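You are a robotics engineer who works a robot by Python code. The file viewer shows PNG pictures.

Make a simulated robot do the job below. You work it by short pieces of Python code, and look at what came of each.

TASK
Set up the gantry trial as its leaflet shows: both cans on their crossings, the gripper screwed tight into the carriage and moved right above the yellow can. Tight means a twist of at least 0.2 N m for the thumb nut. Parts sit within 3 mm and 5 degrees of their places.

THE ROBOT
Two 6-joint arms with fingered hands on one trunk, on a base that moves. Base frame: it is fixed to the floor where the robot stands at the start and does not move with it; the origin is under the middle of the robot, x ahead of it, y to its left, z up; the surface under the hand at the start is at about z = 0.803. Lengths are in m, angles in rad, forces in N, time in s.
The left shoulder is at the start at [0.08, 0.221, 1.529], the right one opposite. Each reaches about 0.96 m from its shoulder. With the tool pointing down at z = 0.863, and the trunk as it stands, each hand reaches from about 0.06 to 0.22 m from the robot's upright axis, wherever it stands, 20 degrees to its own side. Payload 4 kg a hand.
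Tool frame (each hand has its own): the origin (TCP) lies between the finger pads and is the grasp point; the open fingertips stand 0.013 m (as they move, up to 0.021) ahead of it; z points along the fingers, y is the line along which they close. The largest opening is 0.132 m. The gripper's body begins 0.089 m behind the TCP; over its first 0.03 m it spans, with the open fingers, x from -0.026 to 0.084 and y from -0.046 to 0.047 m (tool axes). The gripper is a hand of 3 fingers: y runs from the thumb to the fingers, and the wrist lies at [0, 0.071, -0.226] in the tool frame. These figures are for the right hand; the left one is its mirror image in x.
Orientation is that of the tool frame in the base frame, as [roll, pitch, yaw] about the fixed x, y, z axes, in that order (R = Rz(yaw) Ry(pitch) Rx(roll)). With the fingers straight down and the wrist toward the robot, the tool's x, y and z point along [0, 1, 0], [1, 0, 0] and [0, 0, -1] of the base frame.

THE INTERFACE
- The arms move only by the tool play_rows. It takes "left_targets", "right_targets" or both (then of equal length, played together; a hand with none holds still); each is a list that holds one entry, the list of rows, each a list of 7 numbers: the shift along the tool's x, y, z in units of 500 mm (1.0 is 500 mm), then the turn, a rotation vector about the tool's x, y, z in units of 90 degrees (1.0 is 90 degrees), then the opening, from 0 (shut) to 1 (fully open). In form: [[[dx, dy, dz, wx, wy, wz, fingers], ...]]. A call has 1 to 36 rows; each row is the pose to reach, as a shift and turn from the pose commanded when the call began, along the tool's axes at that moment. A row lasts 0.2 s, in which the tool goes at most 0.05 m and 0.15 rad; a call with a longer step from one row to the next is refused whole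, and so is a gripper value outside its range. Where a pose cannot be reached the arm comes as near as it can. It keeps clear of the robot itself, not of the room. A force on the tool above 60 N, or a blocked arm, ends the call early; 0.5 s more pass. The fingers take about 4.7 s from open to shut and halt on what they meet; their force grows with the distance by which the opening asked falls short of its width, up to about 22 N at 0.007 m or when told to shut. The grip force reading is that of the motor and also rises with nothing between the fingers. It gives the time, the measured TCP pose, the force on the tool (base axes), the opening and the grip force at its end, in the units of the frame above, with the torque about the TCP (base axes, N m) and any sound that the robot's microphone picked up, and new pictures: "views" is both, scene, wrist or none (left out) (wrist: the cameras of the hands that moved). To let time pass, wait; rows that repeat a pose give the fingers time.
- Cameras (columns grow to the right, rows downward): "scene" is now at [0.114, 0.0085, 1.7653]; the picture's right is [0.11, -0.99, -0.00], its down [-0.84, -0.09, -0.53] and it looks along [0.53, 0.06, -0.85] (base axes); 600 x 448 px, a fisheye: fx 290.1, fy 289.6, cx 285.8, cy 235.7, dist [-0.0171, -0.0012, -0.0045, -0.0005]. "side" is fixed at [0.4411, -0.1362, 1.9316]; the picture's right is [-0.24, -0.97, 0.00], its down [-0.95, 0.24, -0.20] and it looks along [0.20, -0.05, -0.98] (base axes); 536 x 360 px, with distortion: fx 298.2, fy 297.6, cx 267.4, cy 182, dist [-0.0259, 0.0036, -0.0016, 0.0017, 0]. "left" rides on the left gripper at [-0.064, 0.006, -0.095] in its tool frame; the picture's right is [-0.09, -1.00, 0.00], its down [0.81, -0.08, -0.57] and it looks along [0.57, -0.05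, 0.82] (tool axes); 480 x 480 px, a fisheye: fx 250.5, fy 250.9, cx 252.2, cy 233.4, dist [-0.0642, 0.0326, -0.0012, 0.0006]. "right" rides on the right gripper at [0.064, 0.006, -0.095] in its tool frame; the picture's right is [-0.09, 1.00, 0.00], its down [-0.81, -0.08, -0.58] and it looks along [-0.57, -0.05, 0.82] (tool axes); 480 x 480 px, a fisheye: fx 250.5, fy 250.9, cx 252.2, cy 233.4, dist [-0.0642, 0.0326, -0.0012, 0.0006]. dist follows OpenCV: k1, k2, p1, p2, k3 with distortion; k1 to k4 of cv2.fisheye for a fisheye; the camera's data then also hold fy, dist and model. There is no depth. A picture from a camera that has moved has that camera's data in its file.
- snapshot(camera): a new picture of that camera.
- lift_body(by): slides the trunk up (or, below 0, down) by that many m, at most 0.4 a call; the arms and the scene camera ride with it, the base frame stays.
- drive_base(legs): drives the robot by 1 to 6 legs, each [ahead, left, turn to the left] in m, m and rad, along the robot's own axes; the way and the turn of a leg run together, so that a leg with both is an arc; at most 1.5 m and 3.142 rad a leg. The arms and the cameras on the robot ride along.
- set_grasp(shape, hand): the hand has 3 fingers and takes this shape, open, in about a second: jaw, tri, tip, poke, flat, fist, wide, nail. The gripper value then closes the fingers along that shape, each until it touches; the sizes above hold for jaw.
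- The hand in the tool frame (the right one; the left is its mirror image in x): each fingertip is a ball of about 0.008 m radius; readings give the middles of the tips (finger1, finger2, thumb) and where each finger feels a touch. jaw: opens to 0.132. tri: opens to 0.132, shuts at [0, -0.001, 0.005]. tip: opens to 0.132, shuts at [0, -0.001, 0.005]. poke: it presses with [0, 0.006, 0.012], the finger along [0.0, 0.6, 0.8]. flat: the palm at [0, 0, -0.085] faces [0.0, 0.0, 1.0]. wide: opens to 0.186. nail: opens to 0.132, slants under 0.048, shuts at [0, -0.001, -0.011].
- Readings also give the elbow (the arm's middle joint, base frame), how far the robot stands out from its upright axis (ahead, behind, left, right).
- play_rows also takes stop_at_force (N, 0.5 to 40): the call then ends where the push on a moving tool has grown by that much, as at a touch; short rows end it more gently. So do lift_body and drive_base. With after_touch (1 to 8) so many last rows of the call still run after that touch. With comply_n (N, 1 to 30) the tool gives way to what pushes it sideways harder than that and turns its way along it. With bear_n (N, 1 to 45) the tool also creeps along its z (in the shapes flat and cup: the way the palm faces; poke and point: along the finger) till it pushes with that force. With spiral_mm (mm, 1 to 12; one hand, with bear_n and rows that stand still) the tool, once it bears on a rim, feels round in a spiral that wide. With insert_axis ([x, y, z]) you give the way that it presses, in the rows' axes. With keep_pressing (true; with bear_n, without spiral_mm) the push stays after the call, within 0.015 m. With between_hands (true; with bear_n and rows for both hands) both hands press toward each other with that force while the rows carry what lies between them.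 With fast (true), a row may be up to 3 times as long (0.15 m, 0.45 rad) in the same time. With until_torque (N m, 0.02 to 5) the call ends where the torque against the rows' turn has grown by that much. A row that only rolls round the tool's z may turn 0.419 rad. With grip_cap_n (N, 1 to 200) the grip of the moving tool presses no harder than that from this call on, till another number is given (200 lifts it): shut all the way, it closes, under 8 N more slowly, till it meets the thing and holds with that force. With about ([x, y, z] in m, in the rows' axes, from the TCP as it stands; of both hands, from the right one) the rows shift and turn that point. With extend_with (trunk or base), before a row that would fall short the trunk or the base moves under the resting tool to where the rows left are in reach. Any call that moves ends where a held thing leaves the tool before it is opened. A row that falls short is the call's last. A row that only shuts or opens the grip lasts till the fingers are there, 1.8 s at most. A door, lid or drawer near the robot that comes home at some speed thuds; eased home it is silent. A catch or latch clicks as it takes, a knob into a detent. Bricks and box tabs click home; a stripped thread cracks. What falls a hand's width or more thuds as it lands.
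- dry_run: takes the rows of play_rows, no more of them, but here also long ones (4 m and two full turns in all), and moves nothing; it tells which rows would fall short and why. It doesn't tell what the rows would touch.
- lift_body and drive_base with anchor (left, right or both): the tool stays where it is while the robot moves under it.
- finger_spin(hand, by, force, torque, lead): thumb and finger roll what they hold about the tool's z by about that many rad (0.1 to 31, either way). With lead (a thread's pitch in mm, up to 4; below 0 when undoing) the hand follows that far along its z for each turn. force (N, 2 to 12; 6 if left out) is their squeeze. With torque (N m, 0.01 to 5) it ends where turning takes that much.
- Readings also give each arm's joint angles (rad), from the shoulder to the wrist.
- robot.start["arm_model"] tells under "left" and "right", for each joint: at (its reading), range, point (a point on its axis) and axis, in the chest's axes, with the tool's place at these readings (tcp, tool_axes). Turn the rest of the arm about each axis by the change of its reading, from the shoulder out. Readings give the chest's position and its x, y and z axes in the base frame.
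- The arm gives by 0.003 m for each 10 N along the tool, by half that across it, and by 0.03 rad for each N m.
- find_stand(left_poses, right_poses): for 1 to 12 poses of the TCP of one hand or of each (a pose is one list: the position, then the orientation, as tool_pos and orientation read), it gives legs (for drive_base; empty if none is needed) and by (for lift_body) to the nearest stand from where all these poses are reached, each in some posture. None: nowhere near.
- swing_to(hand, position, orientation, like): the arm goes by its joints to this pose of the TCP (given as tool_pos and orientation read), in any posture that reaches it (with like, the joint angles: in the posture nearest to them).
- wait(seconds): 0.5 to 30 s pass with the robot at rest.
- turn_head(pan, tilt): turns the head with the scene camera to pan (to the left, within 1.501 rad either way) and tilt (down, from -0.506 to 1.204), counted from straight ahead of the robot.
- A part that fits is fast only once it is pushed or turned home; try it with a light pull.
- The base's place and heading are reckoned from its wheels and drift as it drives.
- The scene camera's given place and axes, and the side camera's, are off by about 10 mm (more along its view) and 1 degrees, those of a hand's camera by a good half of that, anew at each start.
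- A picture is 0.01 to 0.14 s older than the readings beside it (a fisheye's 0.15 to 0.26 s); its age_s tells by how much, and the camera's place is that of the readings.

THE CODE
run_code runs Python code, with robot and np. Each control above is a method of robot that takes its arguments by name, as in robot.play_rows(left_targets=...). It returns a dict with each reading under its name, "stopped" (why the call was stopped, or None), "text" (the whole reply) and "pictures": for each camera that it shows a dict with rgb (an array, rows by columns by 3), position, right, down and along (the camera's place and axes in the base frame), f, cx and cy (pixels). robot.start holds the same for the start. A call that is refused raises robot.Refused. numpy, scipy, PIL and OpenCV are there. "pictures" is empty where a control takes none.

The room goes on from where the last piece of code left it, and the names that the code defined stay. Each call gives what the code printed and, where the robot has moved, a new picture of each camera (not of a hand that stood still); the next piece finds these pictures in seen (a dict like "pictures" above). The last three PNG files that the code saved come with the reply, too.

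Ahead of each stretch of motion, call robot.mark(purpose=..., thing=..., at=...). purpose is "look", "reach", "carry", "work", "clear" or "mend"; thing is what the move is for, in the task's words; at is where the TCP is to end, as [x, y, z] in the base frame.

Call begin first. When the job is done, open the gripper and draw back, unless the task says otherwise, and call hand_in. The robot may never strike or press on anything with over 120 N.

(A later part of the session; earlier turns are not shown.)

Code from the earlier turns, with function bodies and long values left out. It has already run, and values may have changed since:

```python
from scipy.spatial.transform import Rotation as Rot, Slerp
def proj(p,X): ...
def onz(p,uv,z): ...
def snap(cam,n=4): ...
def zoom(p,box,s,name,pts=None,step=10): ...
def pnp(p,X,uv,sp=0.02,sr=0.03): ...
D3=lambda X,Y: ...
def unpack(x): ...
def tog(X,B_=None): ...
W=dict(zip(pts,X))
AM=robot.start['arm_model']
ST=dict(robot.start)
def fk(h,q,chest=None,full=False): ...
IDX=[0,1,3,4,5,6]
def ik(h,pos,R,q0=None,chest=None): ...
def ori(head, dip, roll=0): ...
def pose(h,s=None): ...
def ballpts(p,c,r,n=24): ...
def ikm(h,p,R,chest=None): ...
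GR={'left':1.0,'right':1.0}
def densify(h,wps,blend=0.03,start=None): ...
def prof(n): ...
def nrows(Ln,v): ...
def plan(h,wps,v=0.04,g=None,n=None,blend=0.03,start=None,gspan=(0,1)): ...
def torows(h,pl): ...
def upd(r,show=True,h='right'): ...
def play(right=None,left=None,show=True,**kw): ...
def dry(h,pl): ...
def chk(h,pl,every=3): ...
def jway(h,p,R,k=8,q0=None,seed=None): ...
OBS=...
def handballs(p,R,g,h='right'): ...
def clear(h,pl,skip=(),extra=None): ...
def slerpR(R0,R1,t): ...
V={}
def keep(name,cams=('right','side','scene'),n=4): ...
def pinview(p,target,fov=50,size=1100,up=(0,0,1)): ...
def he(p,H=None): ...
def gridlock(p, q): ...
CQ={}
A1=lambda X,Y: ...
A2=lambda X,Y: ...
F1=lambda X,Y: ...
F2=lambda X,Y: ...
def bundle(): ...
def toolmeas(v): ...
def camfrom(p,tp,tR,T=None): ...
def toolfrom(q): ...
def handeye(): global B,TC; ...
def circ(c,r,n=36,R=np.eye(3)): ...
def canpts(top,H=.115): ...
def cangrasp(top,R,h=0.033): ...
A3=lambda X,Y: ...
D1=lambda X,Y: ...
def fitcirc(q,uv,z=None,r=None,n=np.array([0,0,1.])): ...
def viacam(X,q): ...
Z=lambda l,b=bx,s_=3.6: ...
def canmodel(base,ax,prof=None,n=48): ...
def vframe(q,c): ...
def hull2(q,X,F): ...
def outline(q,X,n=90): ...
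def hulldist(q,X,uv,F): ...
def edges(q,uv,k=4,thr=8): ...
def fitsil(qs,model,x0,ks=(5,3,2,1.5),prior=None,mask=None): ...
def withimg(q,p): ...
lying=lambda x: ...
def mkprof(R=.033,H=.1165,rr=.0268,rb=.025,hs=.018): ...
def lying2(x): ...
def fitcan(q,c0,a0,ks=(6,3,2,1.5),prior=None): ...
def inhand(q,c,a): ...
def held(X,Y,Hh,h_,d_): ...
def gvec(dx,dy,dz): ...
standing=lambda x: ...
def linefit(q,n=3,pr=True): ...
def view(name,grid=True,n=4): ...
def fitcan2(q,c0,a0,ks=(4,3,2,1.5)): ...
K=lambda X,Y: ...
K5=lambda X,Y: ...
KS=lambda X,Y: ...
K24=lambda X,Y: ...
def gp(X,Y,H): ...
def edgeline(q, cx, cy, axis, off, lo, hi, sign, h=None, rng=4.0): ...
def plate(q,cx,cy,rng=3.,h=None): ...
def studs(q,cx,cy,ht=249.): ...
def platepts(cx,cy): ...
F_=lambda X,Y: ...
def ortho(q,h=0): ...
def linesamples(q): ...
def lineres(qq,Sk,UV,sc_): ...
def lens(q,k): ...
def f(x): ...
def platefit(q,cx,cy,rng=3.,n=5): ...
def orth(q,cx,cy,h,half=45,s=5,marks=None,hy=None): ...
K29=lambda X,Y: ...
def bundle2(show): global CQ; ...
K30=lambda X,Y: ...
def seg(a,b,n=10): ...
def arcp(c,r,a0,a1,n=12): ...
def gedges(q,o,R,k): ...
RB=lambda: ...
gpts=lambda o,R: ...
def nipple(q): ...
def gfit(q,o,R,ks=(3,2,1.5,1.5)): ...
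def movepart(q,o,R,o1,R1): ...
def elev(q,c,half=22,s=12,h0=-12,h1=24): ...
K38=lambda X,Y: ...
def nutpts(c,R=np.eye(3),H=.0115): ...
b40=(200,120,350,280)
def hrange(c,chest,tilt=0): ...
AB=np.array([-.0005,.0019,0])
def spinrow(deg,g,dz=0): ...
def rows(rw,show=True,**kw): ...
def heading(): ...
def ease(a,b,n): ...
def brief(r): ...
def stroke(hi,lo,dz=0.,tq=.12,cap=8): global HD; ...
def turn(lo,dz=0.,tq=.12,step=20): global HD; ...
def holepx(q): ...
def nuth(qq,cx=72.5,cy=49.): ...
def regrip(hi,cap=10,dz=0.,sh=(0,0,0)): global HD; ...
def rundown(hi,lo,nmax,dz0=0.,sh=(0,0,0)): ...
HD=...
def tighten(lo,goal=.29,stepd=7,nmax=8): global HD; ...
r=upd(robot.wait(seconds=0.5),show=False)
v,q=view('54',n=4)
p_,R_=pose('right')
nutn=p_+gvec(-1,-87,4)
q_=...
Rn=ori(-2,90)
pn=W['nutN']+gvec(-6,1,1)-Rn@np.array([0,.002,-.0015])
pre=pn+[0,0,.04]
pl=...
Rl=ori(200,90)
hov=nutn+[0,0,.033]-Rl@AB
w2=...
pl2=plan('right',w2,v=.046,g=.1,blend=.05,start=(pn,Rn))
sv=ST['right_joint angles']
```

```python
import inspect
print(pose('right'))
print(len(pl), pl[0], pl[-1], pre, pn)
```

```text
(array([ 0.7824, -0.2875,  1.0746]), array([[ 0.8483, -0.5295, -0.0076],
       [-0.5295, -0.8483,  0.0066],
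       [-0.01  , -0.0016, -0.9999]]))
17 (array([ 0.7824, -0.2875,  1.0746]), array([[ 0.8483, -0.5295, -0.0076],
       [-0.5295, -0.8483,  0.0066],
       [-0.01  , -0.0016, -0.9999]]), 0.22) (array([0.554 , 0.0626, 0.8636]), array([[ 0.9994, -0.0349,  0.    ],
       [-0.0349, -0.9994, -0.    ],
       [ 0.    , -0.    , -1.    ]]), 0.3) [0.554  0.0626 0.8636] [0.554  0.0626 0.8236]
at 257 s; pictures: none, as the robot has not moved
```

```python
print(OBS)
print(AM['right']['range'], IDX)
chk('right',pl,2)
for p,R,g in pl: print(tog(p).round(0), round(np.degrees(np.arctan2(R[1,0],R[0,0]))), round(g,2))
print(ST['text'])
```

```text
{'table': ((-900, -135, -60), (900, 430, 0)), 'beam': ((-62, 275, 195), (378, 315, 240)), 'postL': ((-62, 275, 0), (-22, 315, 200)), 'postR': ((335, 275, 0), (378, 315, 200)), 'arm': ((119, -65, 205), (142, 285, 230)), 'knobX': ((119, -63, 220), (146, -37, 256)), 'carr': ((47, -12, 215), (152, 110, 243)), 'knobY': ((120, 37, 235), (146, 63, 266)), 'stand': ((-190, -34, -10), (-154, 34, 111)), 'yel': ((42, 17, 0), (108, 83, 120)), 'press': ((440, 200, 0), (550, 310, 250)), 'leaf0': ((-600, 103, -8.0), (-107, 300, 24.5)), 'leaf1': ((-600, 122, 24.5), (-107, 300, 57.0)), 'leaf2': ((-600, 141, 57.0), (-107, 300, 89.5)), 'leaf3': ((-600, 160, 89.5), (-107, 300, 122.0)), 'leaf4': ((-600, 179, 122.0), (-107, 300, 154.5)), 'leaf5': ((-600, 198, 154.5), (-107, 300, 187.0)), 'leaf6': ((-600, 217, 187.0), (-107, 300, 219.5)), 'leaf7': ((-600, 236, 219.5), (-107, 300, 252.0)), 'red': ((167, 92, 0), (233, 158, 120)), 'blue': ((62, 37, 240), (86, 61, 284)), 'nutF': ((59, 77, 240), (86, 103, 262))}
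[[-1.8675, 1.8675], [-1.15192, 2.16421], [0.0, 0.0], [0.03491, 2.56563], [-2.86234, 2.86234], [-2.00713, 2.00713], [-3.00197, 3.00197]] [0, 1, 3, 4, 5, 6]
0 [ 0.782 -0.288  1.075] [ 0.22  0.53  0.    1.21  0.66 -1.5   1.94] 0.0 wrist [ 0.747 -0.349  1.3  ] elbow [ 0.41 -0.27  1.28]
2 [ 0.779 -0.281  1.107] [ 0.21  0.53  0.    1.3   0.66 -1.57  2.  ] 0.0 wrist [ 0.744 -0.343  1.332] elbow [ 0.41 -0.27  1.28]
4 [ 0.749 -0.215  1.12 ] [ 0.11  0.44  0.    1.49  0.65 -1.64  2.06] 0.0 wrist [ 0.719 -0.279  1.345] elbow [ 0.39 -0.24  1.26]
6 [ 0.702 -0.152  1.092] [-0.01  0.3   0.    1.61  0.65 -1.62  2.06] 0.0 wrist [ 0.678 -0.219  1.318] elbow [ 0.34 -0.22  1.24]
8 [ 0.653 -0.092  1.058] [-0.14  0.18  0.    1.67  0.63 -1.55  2.06] 0.0 wrist [ 0.635 -0.16   1.284] elbow [ 0.3  -0.21  1.22]
10 [ 0.606 -0.032  1.021] [-0.29  0.1   0.    1.67  0.62 -1.44  2.06] 0.0 wrist [ 0.594 -0.102  1.247] elbow [ 0.27 -0.2   1.21]
12 [0.574 0.024 0.967] [-0.44  0.08  0.    1.54  0.62 -1.28  2.02] 0.0 wrist [ 0.568 -0.047  1.192] elbow [ 0.26 -0.19  1.21]
14 [0.555 0.059 0.902] [-0.53  0.12  0.    1.3   0.65 -1.1   1.93] 0.0 wrist [ 0.552 -0.012  1.127] elbow [ 0.27 -0.18  1.22]
16 [0.554 0.063 0.864] [-0.54  0.16  0.    1.13  0.7  -0.99  1.84] 0.0 wrist [ 0.552 -0.008  1.089] elbow [ 0.28 -0.17  1.22]
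[ 74.  99. 264.] -32 0.22
[ 74.  99. 275.] -32 0.23
[ 67.  97. 296.] -31 0.23
[ 38.  89. 307.] -29 0.23
[ -2.  76. 309.] -26 0.24
[-37.  58. 298.] -23 0.24
[-71.  38. 281.] -20 0.25
[-104.   18.  264.] -18 0.26
[-137.   -2.  247.] -15 0.26
[-171.  -22.  230.] -12 0.27
[-203.  -40.  210.] -10 0.27
[-233.  -53.  184.] -7 0.28
[-263.  -65.  156.] -5 0.28
[-290.  -76.  126.] -3 0.28
[-300.  -79.   91.] -2 0.29
[-303.  -79.   65.] -2 0.29
[-304.  -79.   53.] -2 0.3
time_s: 256.6
left_tool_pos: [0.5867, 0.448, 1.126]
left_orientation: [2.183, 0.002, 2.057]
left_ft_force: [0.7, 0.5, 0.6]
left_mean force: [-0.13, -0.3, 0.14]
left_moment: [0.0, 0.03, -0.01]
left_width: 0.1319
left_grip_force: 0.0
left_shape: jaw
left_fingertips: [[-0.0123, 0.0739, 0.0055], [0.0114, 0.0737, 0.0048], [0.0002, -0.0747, 0.0042]]
left_joint angles: [0.559, -0.157, 0.0, 2.155, 0.023, -1.737, -0.065]
left_elbow: [0.1776, 0.209, 1.2082]
right_tool_pos: [0.7824, -0.2875, 1.0746]
right_orientation: [-3.14, 0.01, -0.558]
right_ft_force: [3.9, -2.2, 0.0]
right_mean force: [3.31, -2.67, -0.04]
right_moment: [-0.05, 0.04, 0.29]
right_width: 0.0165
right_grip_force: 22.1
right_shape: tip
right_fingertips: [[0.0117, 0.0072, 0.0032], [-0.0118, 0.0186, 0.0061], [0.0001, -0.0135, 0.0016]]
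right_touch: [[0.0056, 0.0068, 0.0028], [-0.0106, 0.0154, 0.0062], [-0.0007, -0.0075, 0.0022]]
right_joint angles: [0.229, 0.517, 0.0, 1.239, 0.66, -1.513, 1.944]
right_elbow: [0.4081, -0.2708, 1.2778]
trunk travel left (down, up): [-0.837, 0.003]
robot x, y, heading: [0.122, 0.0041, -0.001]
stands out: [0.744, 0.29, 0.494, 0.411]
chest position: [0.1203, -0.0014, 1.5839]
chest axes: [[1.0, -0.0009, -0.003], [0.0009, 1.0, 0.0006], [0.003, -0.0006, 1.0]]
head pan, tilt: [0.108, 1.004]
at 257 s; pictures: none, as the robot has not moved
```

```python
robot.mark(purpose='reach',thing='second thumb nut',at=[float(x) for x in pn])
r=play(right=pl)
v,q=view('55',grid=False)
print(W.keys())
for k in ('nutN','sbolt','sbolt2'): print(k,W[k],proj(q,np.array([W[k]])))
zoom(q,(140,120,420,400),3,'z.png',np.array([W['nutN'],W['sbolt'],W['sbolt2']]))
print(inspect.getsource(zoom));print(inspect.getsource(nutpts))
```

```text
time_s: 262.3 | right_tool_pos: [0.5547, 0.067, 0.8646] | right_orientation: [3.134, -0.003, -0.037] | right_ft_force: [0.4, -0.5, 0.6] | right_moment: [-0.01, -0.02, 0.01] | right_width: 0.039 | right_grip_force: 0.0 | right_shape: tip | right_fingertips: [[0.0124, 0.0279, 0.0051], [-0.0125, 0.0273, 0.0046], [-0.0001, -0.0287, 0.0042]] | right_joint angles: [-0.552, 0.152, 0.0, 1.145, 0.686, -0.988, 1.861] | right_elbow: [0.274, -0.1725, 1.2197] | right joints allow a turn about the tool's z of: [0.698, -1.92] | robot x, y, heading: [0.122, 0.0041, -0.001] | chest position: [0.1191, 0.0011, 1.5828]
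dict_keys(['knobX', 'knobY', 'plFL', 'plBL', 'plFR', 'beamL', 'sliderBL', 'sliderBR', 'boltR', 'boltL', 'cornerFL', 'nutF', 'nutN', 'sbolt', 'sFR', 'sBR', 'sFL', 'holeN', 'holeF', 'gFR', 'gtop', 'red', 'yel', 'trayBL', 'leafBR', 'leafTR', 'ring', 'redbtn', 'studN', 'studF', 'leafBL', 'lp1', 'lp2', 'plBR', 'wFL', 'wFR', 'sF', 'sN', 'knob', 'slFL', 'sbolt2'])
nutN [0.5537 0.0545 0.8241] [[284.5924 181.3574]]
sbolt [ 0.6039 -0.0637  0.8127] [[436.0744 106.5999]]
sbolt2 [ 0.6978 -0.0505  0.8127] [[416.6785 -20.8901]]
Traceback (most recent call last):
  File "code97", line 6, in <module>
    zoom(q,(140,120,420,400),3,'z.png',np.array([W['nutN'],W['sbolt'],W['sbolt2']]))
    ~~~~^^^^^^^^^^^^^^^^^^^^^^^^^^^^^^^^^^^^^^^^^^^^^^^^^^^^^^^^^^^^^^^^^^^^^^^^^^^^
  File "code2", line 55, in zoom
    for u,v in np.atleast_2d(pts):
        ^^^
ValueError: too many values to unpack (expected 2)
at 262 s; pictures: scene, right, side
```

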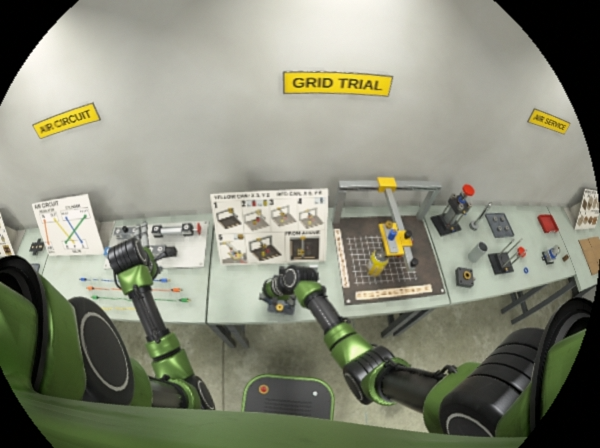

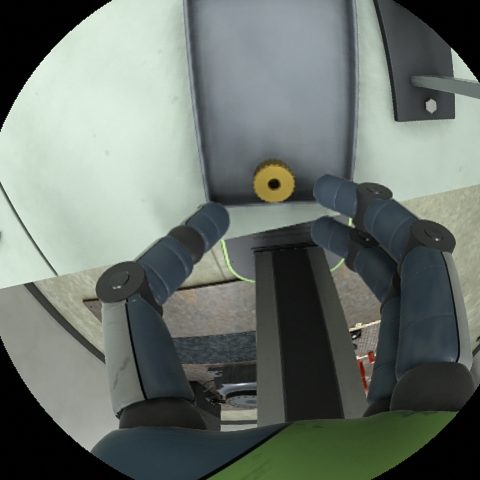

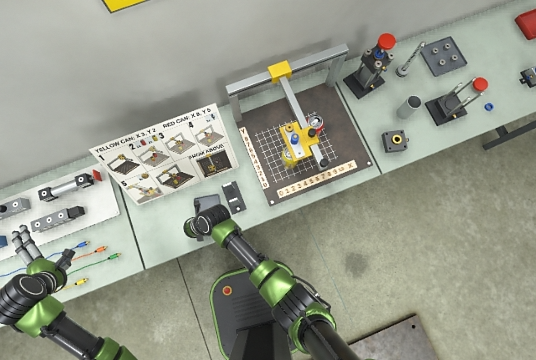

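```python
zoom(q,(235,145,315,225),10,'z.png')
zoom(q,(405,80,455,130),10,'z2.png')
a=q['rgb'].astype(float)
m=((a[...,0]-a[...,2])>70)&(a[...,0]>140)
m[:150]=0;m[215:]=0;m[:,:245]=0;m[:,305:]=0
from scipy.ndimage import binary_fill_holes
mf=binary_fill_holes(m);ys,xs=np.nonzero(mf);print(xs.mean(),ys.mean(),np.sqrt(mf.sum()/np.pi),xs.min(),xs.max(),ys.min(),ys.max())
ys,xs=np.nonzero(mf&~m);print(xs.mean(),ys.mean())
```

```text
273.80565693430657 183.2910583941606 18.677998695187732 255 293 165 201
273.7214285714286 184.0
at 262 s; pictures: z.png, z2.png
```

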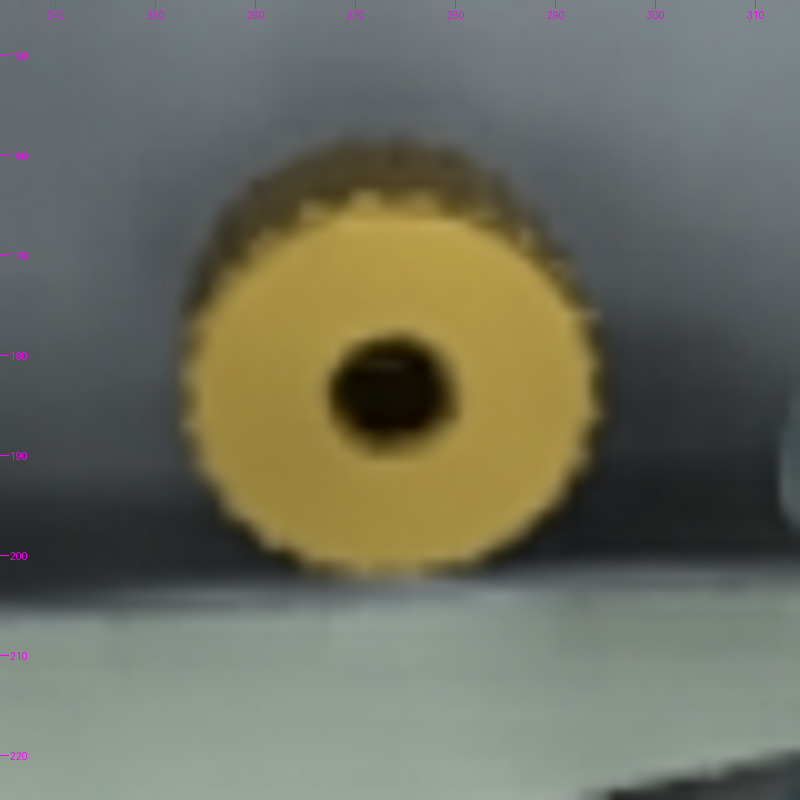

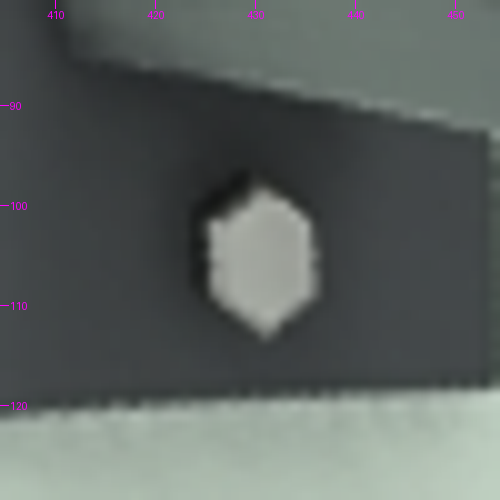

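```python
uv=np.array([[273.7,183.9],[430.6,105.4]])
q2,d,e=pnp(q,np.array([W['nutN'],W['sbolt']]),uv,sp=.01,sr=.004);print(d,e)
c1=viacam(W['nutN'],q2);c2=onz(q,uv[:1],.8241)[0]
print(c1,c2,viacam(c2,q))
# size-based depth
for z in (.820,.822,.824,.826,.828):
    c=onz(q,uv[:1],z)[0];P=proj(q,circ(c,.0124,72));print(z,c.round(4),np.ptp(P[:,0]).round(2),np.ptp(P[:,1]).round(2))
zoom(q,(235,145,315,225),10,'z.png',proj(q,nutpts(c2)))
print(pose('right'),toolfrom(q))
```

```text
[ 0.0001 -0.0069 -0.0018 -0.001  -0.0002 -0.0025] 0.1372290705185957
[0.5549 0.0632 0.8254] [0.5527 0.0613 0.8241] [0.554  0.0631 0.8236]
0.82 [0.5509 0.0611 0.82  ] 39.52 36.1
0.822 [0.5518 0.0612 0.822 ] 40.08 36.61
0.824 [0.5527 0.0613 0.824 ] 40.66 37.13
0.826 [0.5536 0.0613 0.826 ] 41.25 37.67
0.828 [0.5545 0.0614 0.828 ] 41.86 38.23
(array([0.5547, 0.067 , 0.8646]), array([[ 0.9993, -0.037 ,  0.0027],
       [-0.037 , -0.9993, -0.0077],
       [ 0.003 ,  0.0076, -1.    ]])) (array([0.5534, 0.0652, 0.8651]), array([[ 0.9993, -0.0362,  0.002 ],
       [-0.0362, -0.9993, -0.0086],
       [ 0.0023,  0.0085, -1.    ]]))
at 262 s; pictures: z.png
```

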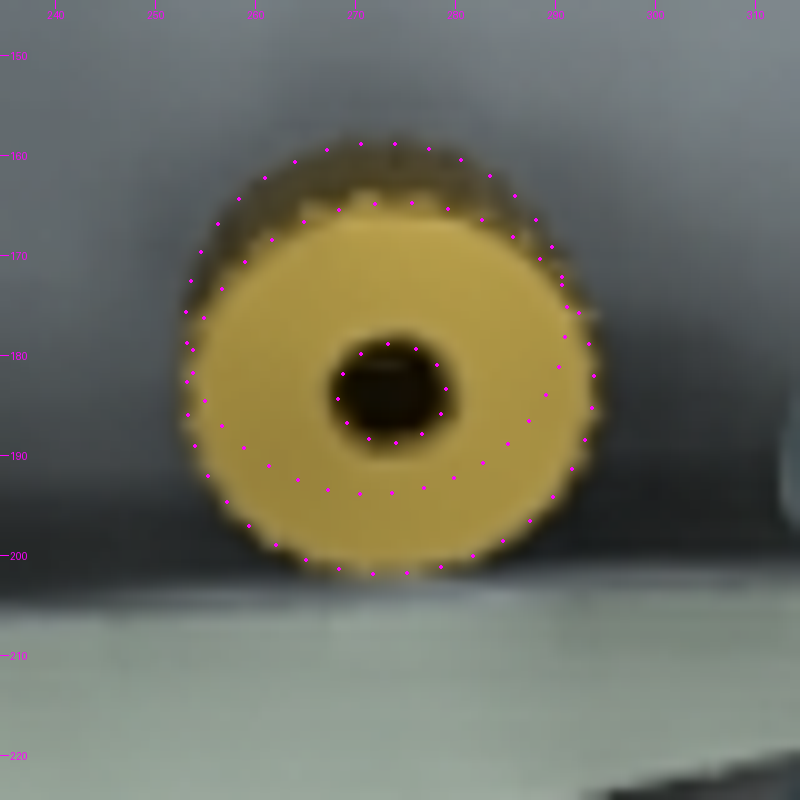

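```python
q55=q
q38=camfrom(V['38']['right'],*toolmeas(V['38']));q39=camfrom(V['39']['right'],*toolmeas(V['39']))
zoom(q55,(180,0,380,230),4,'z.png',step=20)
zoom(q38,(120,20,400,330),3,'z2.png',step=20)
zoom(q39,(100,0,420,400),2.5,'z3.png',step=20)
print([k for k in CQ if k[1]=='right'])
```

```text
[('0', 'right'), ('1', 'right'), ('2', 'right'), ('3', 'right'), ('5', 'right'), ('6', 'right'), ('7', 'right'), ('8', 'right'), ('9', 'right'), ('10', 'right'), ('11', 'right'), ('12', 'right'), ('13', 'right'), ('14', 'right'), ('15', 'right'), ('16', 'right'), ('20', 'right'), ('21', 'right'), ('22', 'right'), ('23', 'right'), ('24', 'right'), ('25', 'right'), ('26', 'right'), ('27', 'right'), ('28', 'right'), ('29', 'right'), ('30', 'right'), ('33', 'right'), ('34', 'right'), ('35', 'right'), ('36', 'right'), ('37', 'right'), ('38', 'right'), ('40', 'right'), ('41', 'right'), ('42', 'right'), ('43', 'right'), ('44', 'right'), ('45', 'right'), ('46', 'right'), ('47', 'right'), ('48', 'right'), ('49', 'right'), ('50', 'right'), ('51', 'right'), ('52', 'right'), ('53', 'right'), ('54', 'right')]
at 262 s; pictures: z.png, z2.png, z3.png
```

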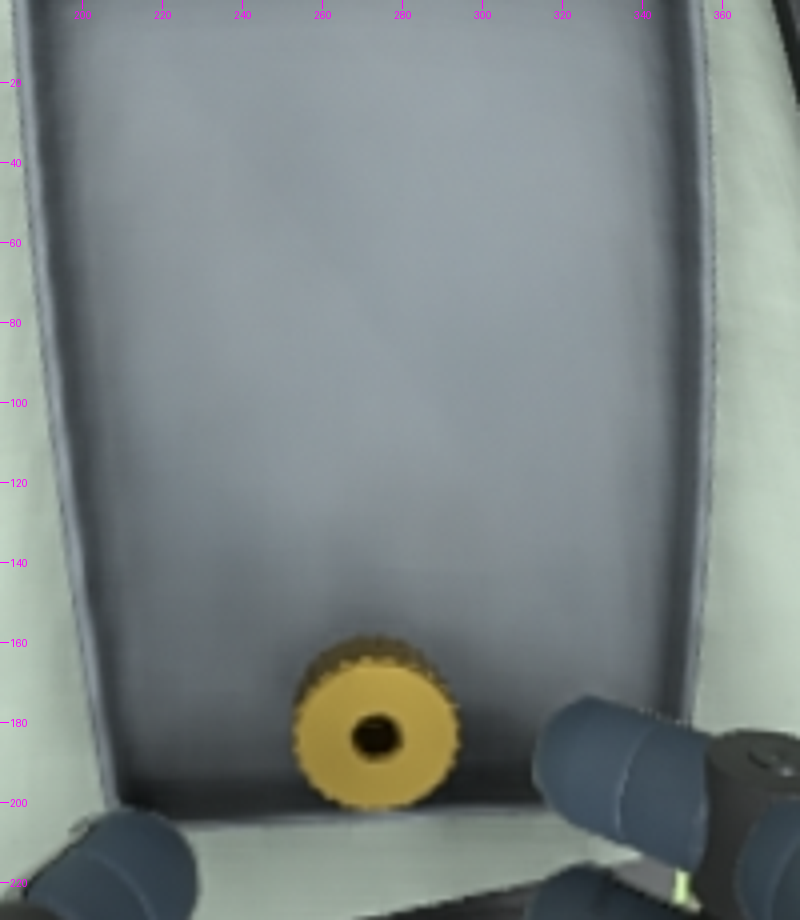

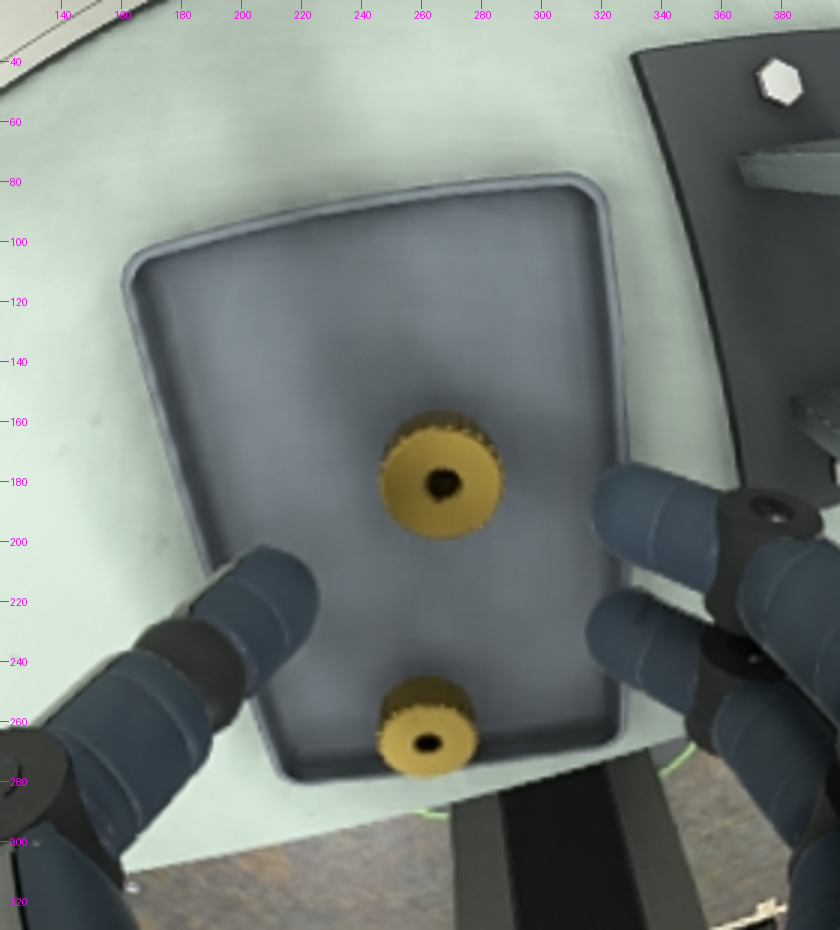

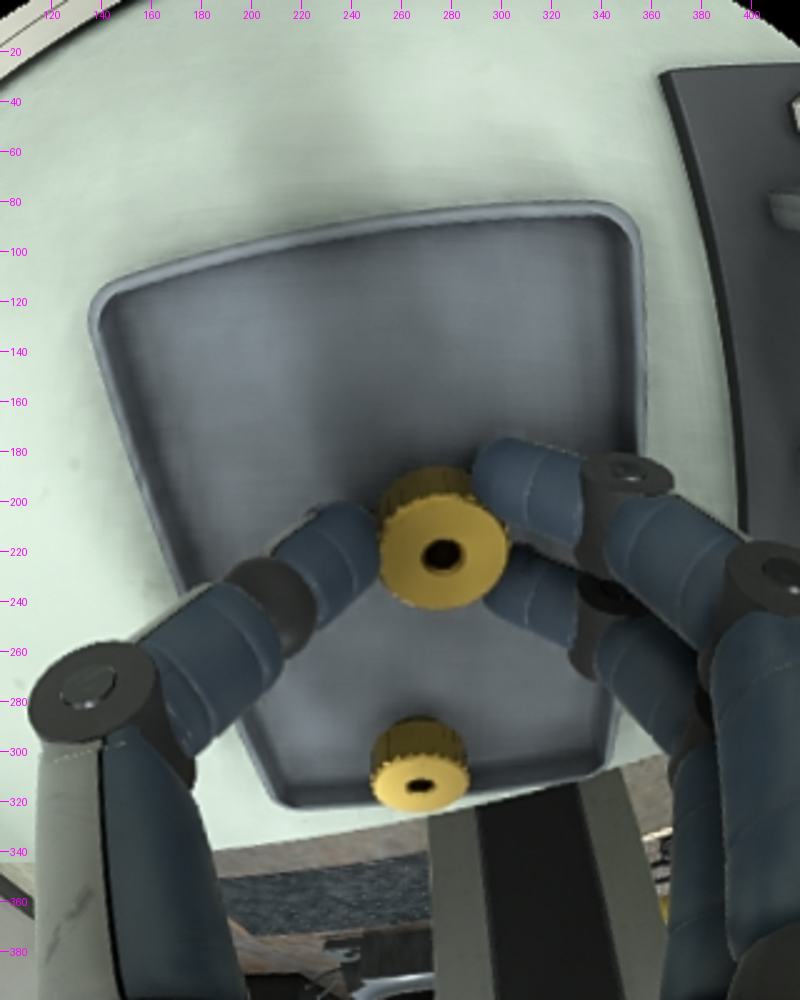

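```python
a38,_,e=pnp(q38,np.array([W['nutN'],W['nutF'],W['sbolt2']]),np.array([[262,267.2],[267,180.8],[379.6,47]]),sp=.01,sr=.004);print(e)
a39,_,e=pnp(q39,np.array([W['nutN'],W['nutF']]),np.array([[267.4,313.8],[276.6,221.3]]),sp=.01,sr=.004);print(e)
for z in (.808,.811,.814,.817,.820):
    o=[]
    for a,px in ((q2,[[235,205.2],[310,201.6]]),(a38,[[235,279.3],[305,270.6]]),(a39,[[232,322.5],[315,312.3]])):
        P=onz(a,np.array(px),z)-W['nutN'];dirn=P[1]-P[0];dirn/=np.linalg.norm(dirn);n=np.array([-dirn[1],dirn[0],0]);o.append((round(P[0]@n*1000,1),round(np.degrees(np.arctan2(n[1],n[0])),1)))
    P=[onz(a,np.array([px]),z)[0].round(4) for a,px in ((a38,[314,82]),(a39,[349,86.3]))]
    print(z,o,P)
print(ST['right_fingertips'],V['39']['st']['right_fingertips'],V['39']['st'].get('right_touch'))
```

```text
0.16876789605113443
0.3347362614986805
0.808 [(np.float64(-21.8), np.float64(-3.4)), (np.float64(-25.7), np.float64(-3.2)), (np.float64(-28.7), np.float64(-2.0))] [array([ 0.6757, -0.0033,  0.808 ]), array([ 0.6758, -0.0071,  0.808 ])]
0.811 [(np.float64(-20.2), np.float64(-3.4)), (np.float64(-22.8), np.float64(-3.2)), (np.float64(-24.5), np.float64(-2.0))] [array([ 0.6758, -0.0025,  0.811 ]), array([ 0.676, -0.006,  0.811])]
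0.814 [(np.float64(-18.6), np.float64(-3.4)), (np.float64(-19.8), np.float64(-3.2)), (np.float64(-20.3), np.float64(-2.0))] [array([ 0.6759, -0.0018,  0.814 ]), array([ 0.6762, -0.0048,  0.814 ])]
0.817 [(np.float64(-17.0), np.float64(-3.4)), (np.float64(-16.8), np.float64(-3.2)), (np.float64(-16.1), np.float64(-2.0))] [array([ 0.676 , -0.0011,  0.817 ]), array([ 0.6764, -0.0036,  0.817 ])]
0.82 [(np.float64(-15.3), np.float64(-3.4)), (np.float64(-13.9), np.float64(-3.2)), (np.float64(-11.8), np.float64(-2.0))] [array([ 0.6761, -0.0004,  0.82  ]), array([ 0.6766, -0.0025,  0.82  ])]
[[0.0124, 0.0279, 0.0051], [-0.0125, 0.0273, 0.0046], [-0.0001, -0.0287, 0.0042]] [[0.0126, 0.0158, 0.0059], [-0.0125, 0.0168, 0.0062], [0.0, -0.0172, 0.0046]] [[0.0068, 0.0119, 0.0055], [-0.0083, 0.0128, 0.0054], [-0.0008, -0.0103, 0.0035]]
at 262 s; pictures: none, as the robot has not moved
```

```python
cN=np.array([0.5548,0.0632,0.8248]);Rn=ori(14.5,90)
pn=cN-Rn@np.array([0,.002,-.0008])
pl=plan('right',[(pn+[0,0,.016],Rn),(pn,Rn)],n=6,g=.21,blend=.01,gspan=(0,.5))
robot.mark(purpose='reach',thing='second thumb nut',at=[float(x) for x in pn])
r=play(right=pl,stop_at_force=2.5,grip_cap_n=5)
v,q=view('56',grid=False)
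print(pn,holepx(q))
zoom(q,b40,6,'z.png')
```

```text
time_s: 264.5 | right_tool_pos: [0.5521, 0.0631, 0.8243] | right_orientation: [-3.139, 0.003, 0.25] | right_ft_force: [-1.0, -0.5, 0.5] | right_moment: [0.01, 0.02, -0.01] | right_width: 0.0287 | right_grip_force: 0.1 | right_shape: tip | right_fingertips: [[0.012, 0.0229, 0.0051], [-0.0125, 0.0218, 0.0058], [-0.0004, -0.0231, 0.0039]] | right_joint angles: [-0.522, 0.276, 0.0, 0.843, 0.796, -1.061, 1.457] | right_elbow: [0.315, -0.1542, 1.2321] | right joints allow a turn about the tool's z of: [1.047, -0.698] | robot x, y, heading: [0.122, 0.0041, -0.001] | chest position: [0.1196, 0.0013, 1.5828]
[0.5543 0.0651 0.824 ] [275.4937 215.2152]
at 264 s; pictures: scene, right, side, z.png
```

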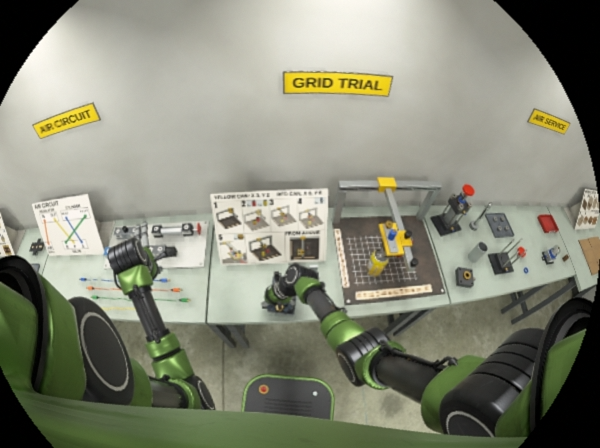

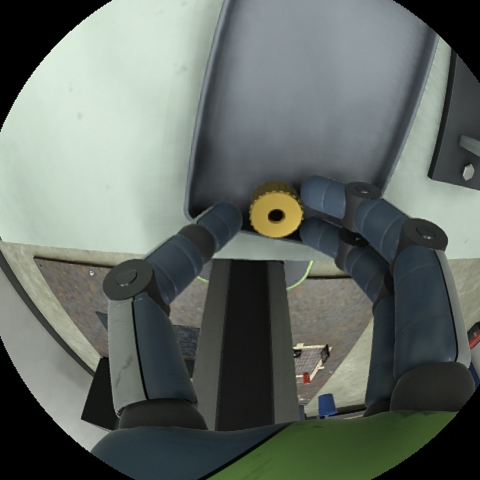

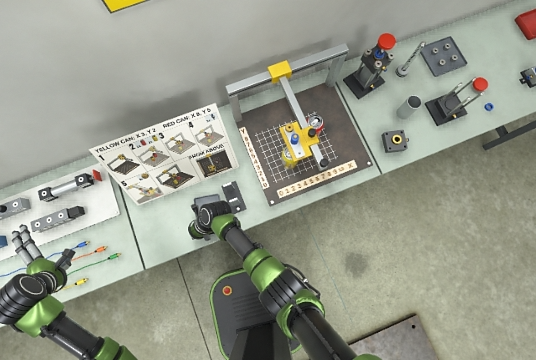

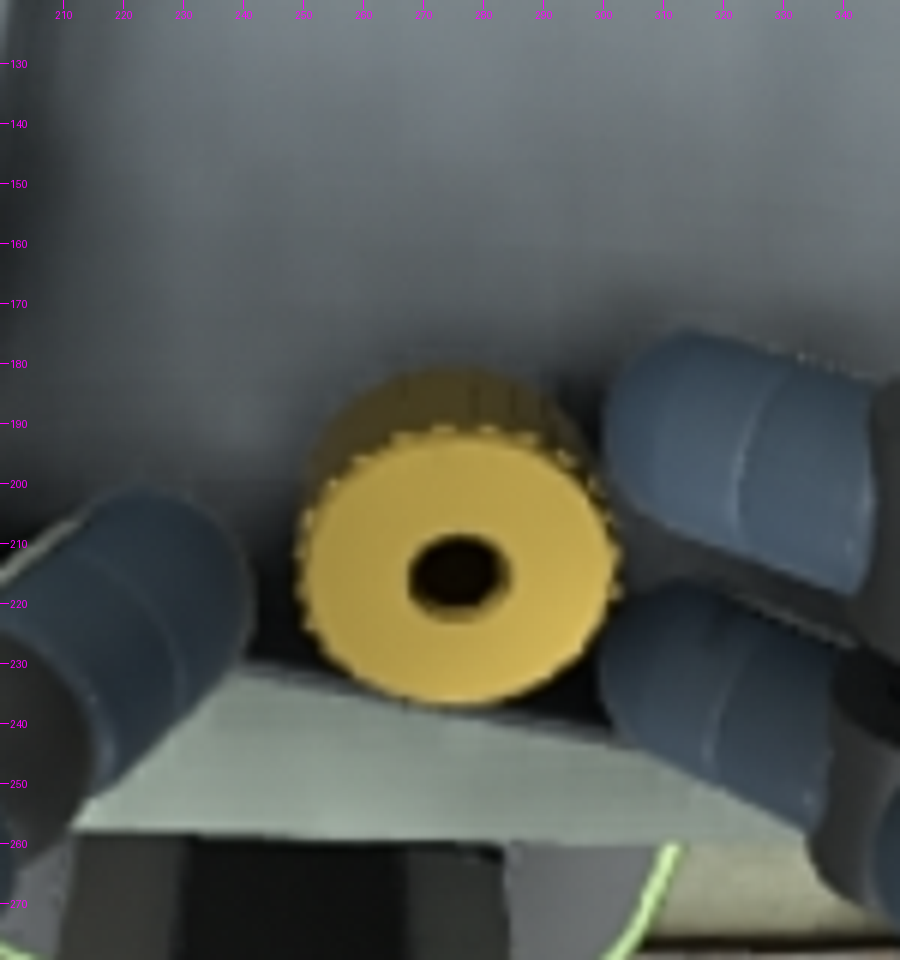

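```python
r=rows([[.0026/.5,0,0,0,0,0,.2],[.0026/.5,0,0,0,0,0,.16],[.0026/.5,0,0,0,0,0,.06]],grip_cap_n=5)
v,q=view('57',grid=False)
print(holepx(q))
zoom(q,b40,6,'z.png')
```

```text
time_s: 266.1 | right_tool_pos: [0.5553, 0.0646, 0.8241] | right_orientation: [-3.139, 0.005, 0.25] | right_ft_force: [-0.1, -0.7, -0.5] | right_mean force: [-0.34, 0.17, 0.17] | right_moment: [0.01, 0.01, 0.01] | right_width: 0.0216 | right_grip_force: 3.5 | right_shape: tip | right_fingertips: [[0.0119, 0.0164, 0.0049], [-0.0118, 0.0186, 0.0055], [-0.0007, -0.0183, 0.0028]] | right_touch: [-, [-0.0071, 0.0131, 0.0055], [-0.0008, -0.0109, 0.0034]] | right_joint angles: [-0.52, 0.288, 0.0, 0.82, 0.798, -1.056, 1.449] | right_elbow: [0.3178, -0.1479, 1.2336] | right joints allow a turn about the tool's z of: [1.047, -0.698] | robot x, y, heading: [0.122, 0.0041, -0.001] | chest position: [0.1195, 0.0013, 1.5828]
[274.6266 221.0316]
at 266 s; pictures: scene, right, side, z.png
```

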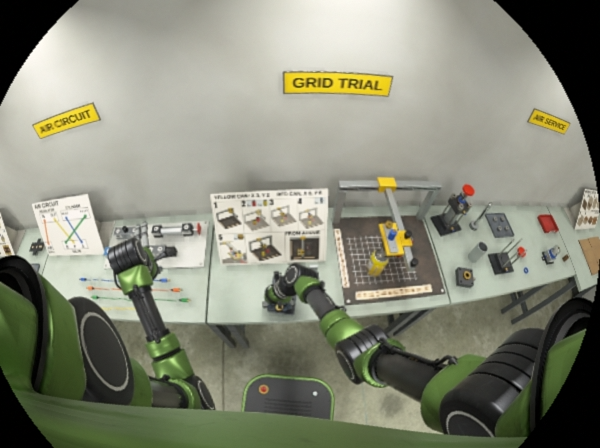

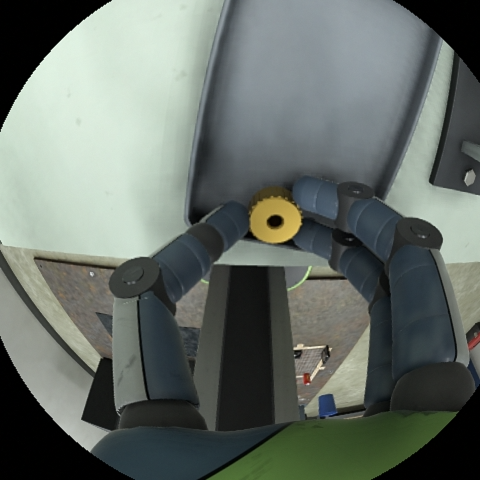

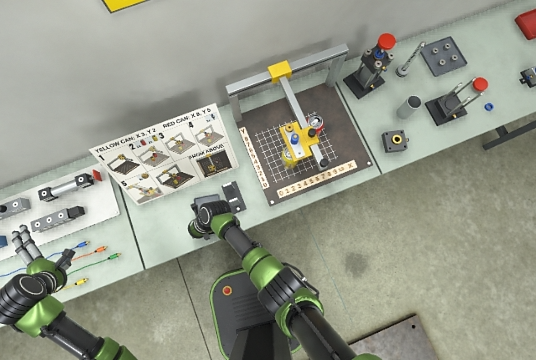

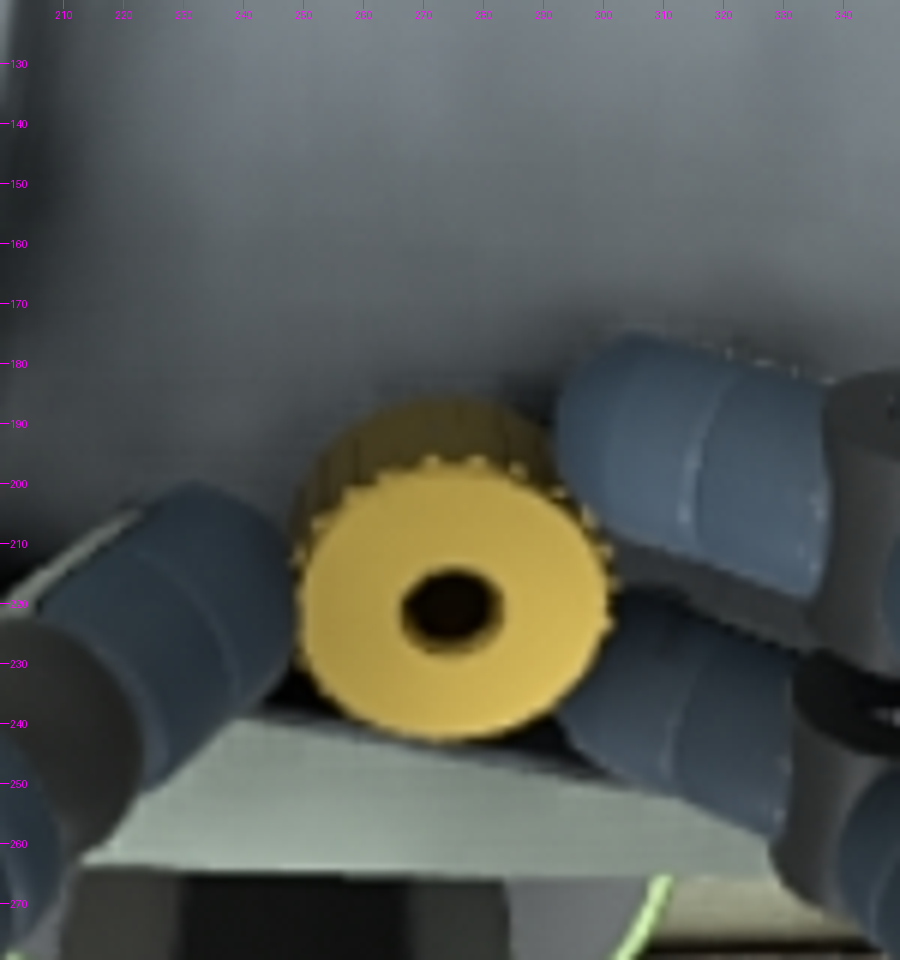

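```python
def lerpq(qs,n=8):
    out=[]
    for a,b in zip(qs[:-1],qs[1:]):
        for t in np.linspace(0,1,n+1)[1:]: out.append(fk('right',a+(b-a)*t))
    return out
p0,R0=pose('right');q0=np.array(ST['right_joint angles'])
studR=gp(73+1.5,6.5+5.5,296+5.5)
for hd in (238,220,200,180,160,150):
    for H in (301,266):
        qe,e=ik('right',gp(74.5,12,H),ori(hd,90),[0,.5,0,1.2,-.5,-1.5,-1.5]);print(hd,H,qe.round(2),round(e,4))
for hd in (10,2,-20,-42):
    qe,e=ikm('right',gp(74.5,12,266),ori(hd,90));print(hd,qe.round(2),round(e,4))
qa,_=ik('right',p0+[0,0,.05],R0,q0)
qe,e=ik('right',studR+[0,0,.02],ori(225,90),[0,.5,0,1.2,-.5,-1.5,-1.5])
for p,R in lerpq([qa,qe],12): print(tog(p).round(0),round(np.degrees(np.arctan2(R[1,0],R[0,0]))),R[:,2].round(2))
```

```text
238 301 [ 0.09  0.22  0.    1.79 -0.3  -1.38 -2.72] 0.0
238 266 [ 0.09  0.19  0.    1.72 -0.3  -1.28 -2.69] 0.0
220 301 [ 0.06  0.25  0.    1.74 -0.49 -1.49 -2.41] 0.0
220 266 [ 0.06  0.23  0.    1.67 -0.49 -1.4  -2.37] 0.0
200 301 [ 0.03  0.31  0.    1.67 -0.64 -1.66 -2.11] 0.0
200 266 [ 0.03  0.28  0.    1.6  -0.64 -1.58 -2.05] 0.0
180 301 [ 0.02  0.37  0.    1.58 -0.73 -1.84 -1.83] 0.0
180 266 [ 0.02  0.35  0.    1.5  -0.72 -1.77 -1.77] 0.0
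160 301 [ 0.03  0.42  0.    1.49 -0.75 -2.01 -1.56] 0.0067
160 266 [ 0.02  0.41  0.    1.4  -0.72 -1.97 -1.48] 0.0
150 301 [ 0.04  0.41  0.    1.47 -0.72 -2.01 -1.42] 0.0282
150 266 [ 0.04  0.43  0.    1.36 -0.69 -2.01 -1.35] 0.0118
10 [ 0.28  0.43  0.    1.37  0.7  -2.01  1.37] 0.0077
2 [ 0.29  0.41  0.    1.4   0.72 -1.97  1.48] 0.0
-20 [ 0.3   0.34  0.    1.51  0.71 -1.75  1.8 ] 0.0
-42 [ 0.28  0.27  0.    1.61  0.62 -1.54  2.11] 0.0
[-280.  -15.   84.] 30 [ 0.28  0.02 -0.96]
[-259.   39.  116.] 50 [ 0.51  0.09 -0.86]
[-242.   82.  152.] 73 [ 0.66  0.18 -0.72]
[-227.  112.  189.] 95 [ 0.74  0.3  -0.6 ]
[-213.  128.  221.] 113 [ 0.74  0.43 -0.51]
[-195.  133.  246.] 129 [ 0.69  0.54 -0.49]
[-172.  129.  262.] 144 [ 0.59  0.61 -0.53]
[-140.  117.  272.] 161 [ 0.48  0.62 -0.63]
[-99.  99. 279.] -179 [ 0.36  0.55 -0.75]
[-47.  75. 287.] -161 [ 0.24  0.42 -0.87]
[ 12.  46. 300.] -146 [ 0.12  0.23 -0.97]
[ 74.  12. 322.] -135 [ 0. -0. -1.]
at 266 s; pictures: none, as the robot has not moved
```

```python
def tl(h,a): return Rot.from_rotvec([0,-np.radians(a),0]).as_matrix()@ori(h,90)
g0=tog(p0);print(g0)
wp=[(p0+[0,0,.045],R0),(gp(-290,-78,115),tl(42,4)),(gp(-260,-70,180),tl(70,12)),(gp(-210,-60,240),tl(98,20)),(gp(-145,-45,290),tl(126,22)),(gp(-70,-28,320),tl(154,15)),(gp(5,-12,332),tl(182,6)),(gp(74.5,12,326),tl(208,0)),(gp(74.5,12,300),tl(216,0))]
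pl=plan('right',wp,v=.049,g=0.,blend=.03,gspan=(0,.01))
pl=[(p0,R0,0.)]+pl
print(len(pl));clear('right',[(p,R,.16) for p,R,g in pl[3:]],extra=[([0,.002,.008],.014)]);chk('right',pl,3)
d=robot.dry_run(right_targets=[torows('right',pl)]);print(d['text'][:600])
```

```text
[-305.8219  -77.4598   13.207 ]
29
right 26 rows; ik 0.0569 [ 0.05  0.26  0.    1.73 -0.52 -1.52 -2.35] [('blue', (11, 25, 8)), ('carr', (35, 25, 25)), ('knobY', (35, 25, 8)), ('table', (52, 0, 25)), ('nutF', (56, 25, 8))]
0 [0.555 0.065 0.824] [-0.52  0.3   0.    0.8   0.8  -1.06  1.45] 0.0 wrist [ 0.574 -0.004  1.05 ] elbow [ 0.32 -0.15  1.24]
3 [0.556 0.06  0.885] [-0.51  0.21  0.    1.13  0.71 -1.3   1.51] 0.0 wrist [ 0.579 -0.005  1.111] elbow [ 0.3  -0.16  1.22]
6 [0.559 0.044 0.937] [-0.5   0.2   0.    1.31  0.62 -1.66  1.25] 0.0 wrist [ 0.589 -0.003  1.166] elbow [ 0.29 -0.17  1.22]
9 [0.57  0.019 0.992] [-0.5   0.18  0.    1.52  0.44 -1.97  0.93] 0.0 wrist [ 0.587 -0.004  1.227] elbow [ 0.29 -0.17  1.22]
10 [0.574 0.005 1.01 ] [-0.51  0.15  0.    1.59  0.35 -2.01  0.8 ] 0.01 wrist [ 0.577 -0.009  1.24 ] elbow [ 0.28 -0.17  1.22]
11 [ 0.579 -0.009  1.027] [-0.51  0.1   0.    1.68  0.24 -2.01  0.66] 0.025 wrist [ 0.56  -0.017  1.25 ] elbow [ 0.26 -0.18  1.21]
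12 [ 0.584 -0.023  1.044] [-0.5   0.06  0.    1.76  0.13 -2.01  0.49] 0.036 wrist [ 0.545 -0.027  1.259] elbow [ 0.25 -0.19  1.21]
13 [ 0.59  -0.039  1.06 ] [-0.48  0.02  0.    1.83  0.01 -2.01  0.29] 0.046 wrist [ 0.535 -0.041  1.267] elbow [ 0.23 -0.2   1.21]
14 [ 0.597 -0.058  1.075] [-0.46 -0.    0.    1.88 -0.12 -2.01  0.07] 0.054 wrist [ 0.53  -0.055  1.276] elbow [ 0.23 -0.2   1.21]
15 [ 0.604 -0.076  1.09 ] [-0.43 -0.01  0.    1.93 -0.25 -2.01 -0.15] 0.057 wrist [ 0.529 -0.068  1.287] elbow [ 0.22 -0.21  1.21]
16 [ 0.612 -0.096  1.103] [-0.39 -0.01  0.    1.96 -0.37 -2.01 -0.39] 0.057 wrist [ 0.533 -0.081  1.299] elbow [ 0.23 -0.21  1.21]
17 [ 0.62  -0.117  1.112] [-0.35  0.01  0.    1.96 -0.47 -2.01 -0.63] 0.055 wrist [ 0.544 -0.094  1.309] elbow [ 0.23 -0.21  1.21]
18 [ 0.627 -0.137  1.121] [-0.31  0.05  0.    1.96 -0.57 -2.01 -0.87] 0.05 wrist [ 0.558 -0.105  1.32 ] elbow [ 0.25 -0.2   1.21]
19 [ 0.635 -0.158  1.129] [-0.27  0.09  0.    1.94 -0.66 -2.01 -1.09] 0.041 wrist [ 0.574 -0.114  1.333] elbow [ 0.26 -0.2   1.21]
20 [ 0.643 -0.179  1.134] [-0.24  0.14  0.    1.92 -0.72 -2.01 -1.3 ] 0.028 wrist [ 0.593 -0.124  1.344] elbow [ 0.28 -0.2   1.22]
21 [ 0.65  -0.199  1.137] [-0.2   0.19  0.    1.88 -0.76 -2.01 -1.49] 0.014 wrist [ 0.613 -0.136  1.355] elbow [ 0.3  -0.2   1.22]
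24 [ 0.677 -0.261  1.14 ] [-0.06  0.27  0.    1.81 -0.71 -1.81 -1.98] 0.0 wrist [ 0.647 -0.193  1.365] elbow [ 0.33 -0.21  1.23]
27 [ 0.696 -0.3    1.119] [ 0.04  0.27  0.    1.74 -0.54 -1.55 -2.32] 0.0 wrist [ 0.657 -0.241  1.344] elbow [ 0.33 -0.23  1.23]
28 [ 0.696 -0.3    1.111] [ 0.05  0.26  0.    1.73 -0.52 -1.52 -2.35] 0.0 wrist [ 0.655 -0.243  1.337] elbow [ 0.33 -0.23  1.23]
right hand would fall short: row 11, 12, 13, 14, 15, 16, 17, 18, 19, 20, 21, 22, 23, 24, 25, 26, 27, 28, 29 (row 11: joint 5 at its end (1 is at the shoulder); short by 0.011 m and 0.07 rad; another posture of the arm reaches the last pose; with extend_with the robot looks for a place from which the rows are in reach)
right fingertips at the last pose, as now bent (base frame): [[0.677, -0.294, 1.104], [0.695, -0.279, 1.104], [0.707, -0.316, 1.106]]
at 266 s; pictures: scene, side
```

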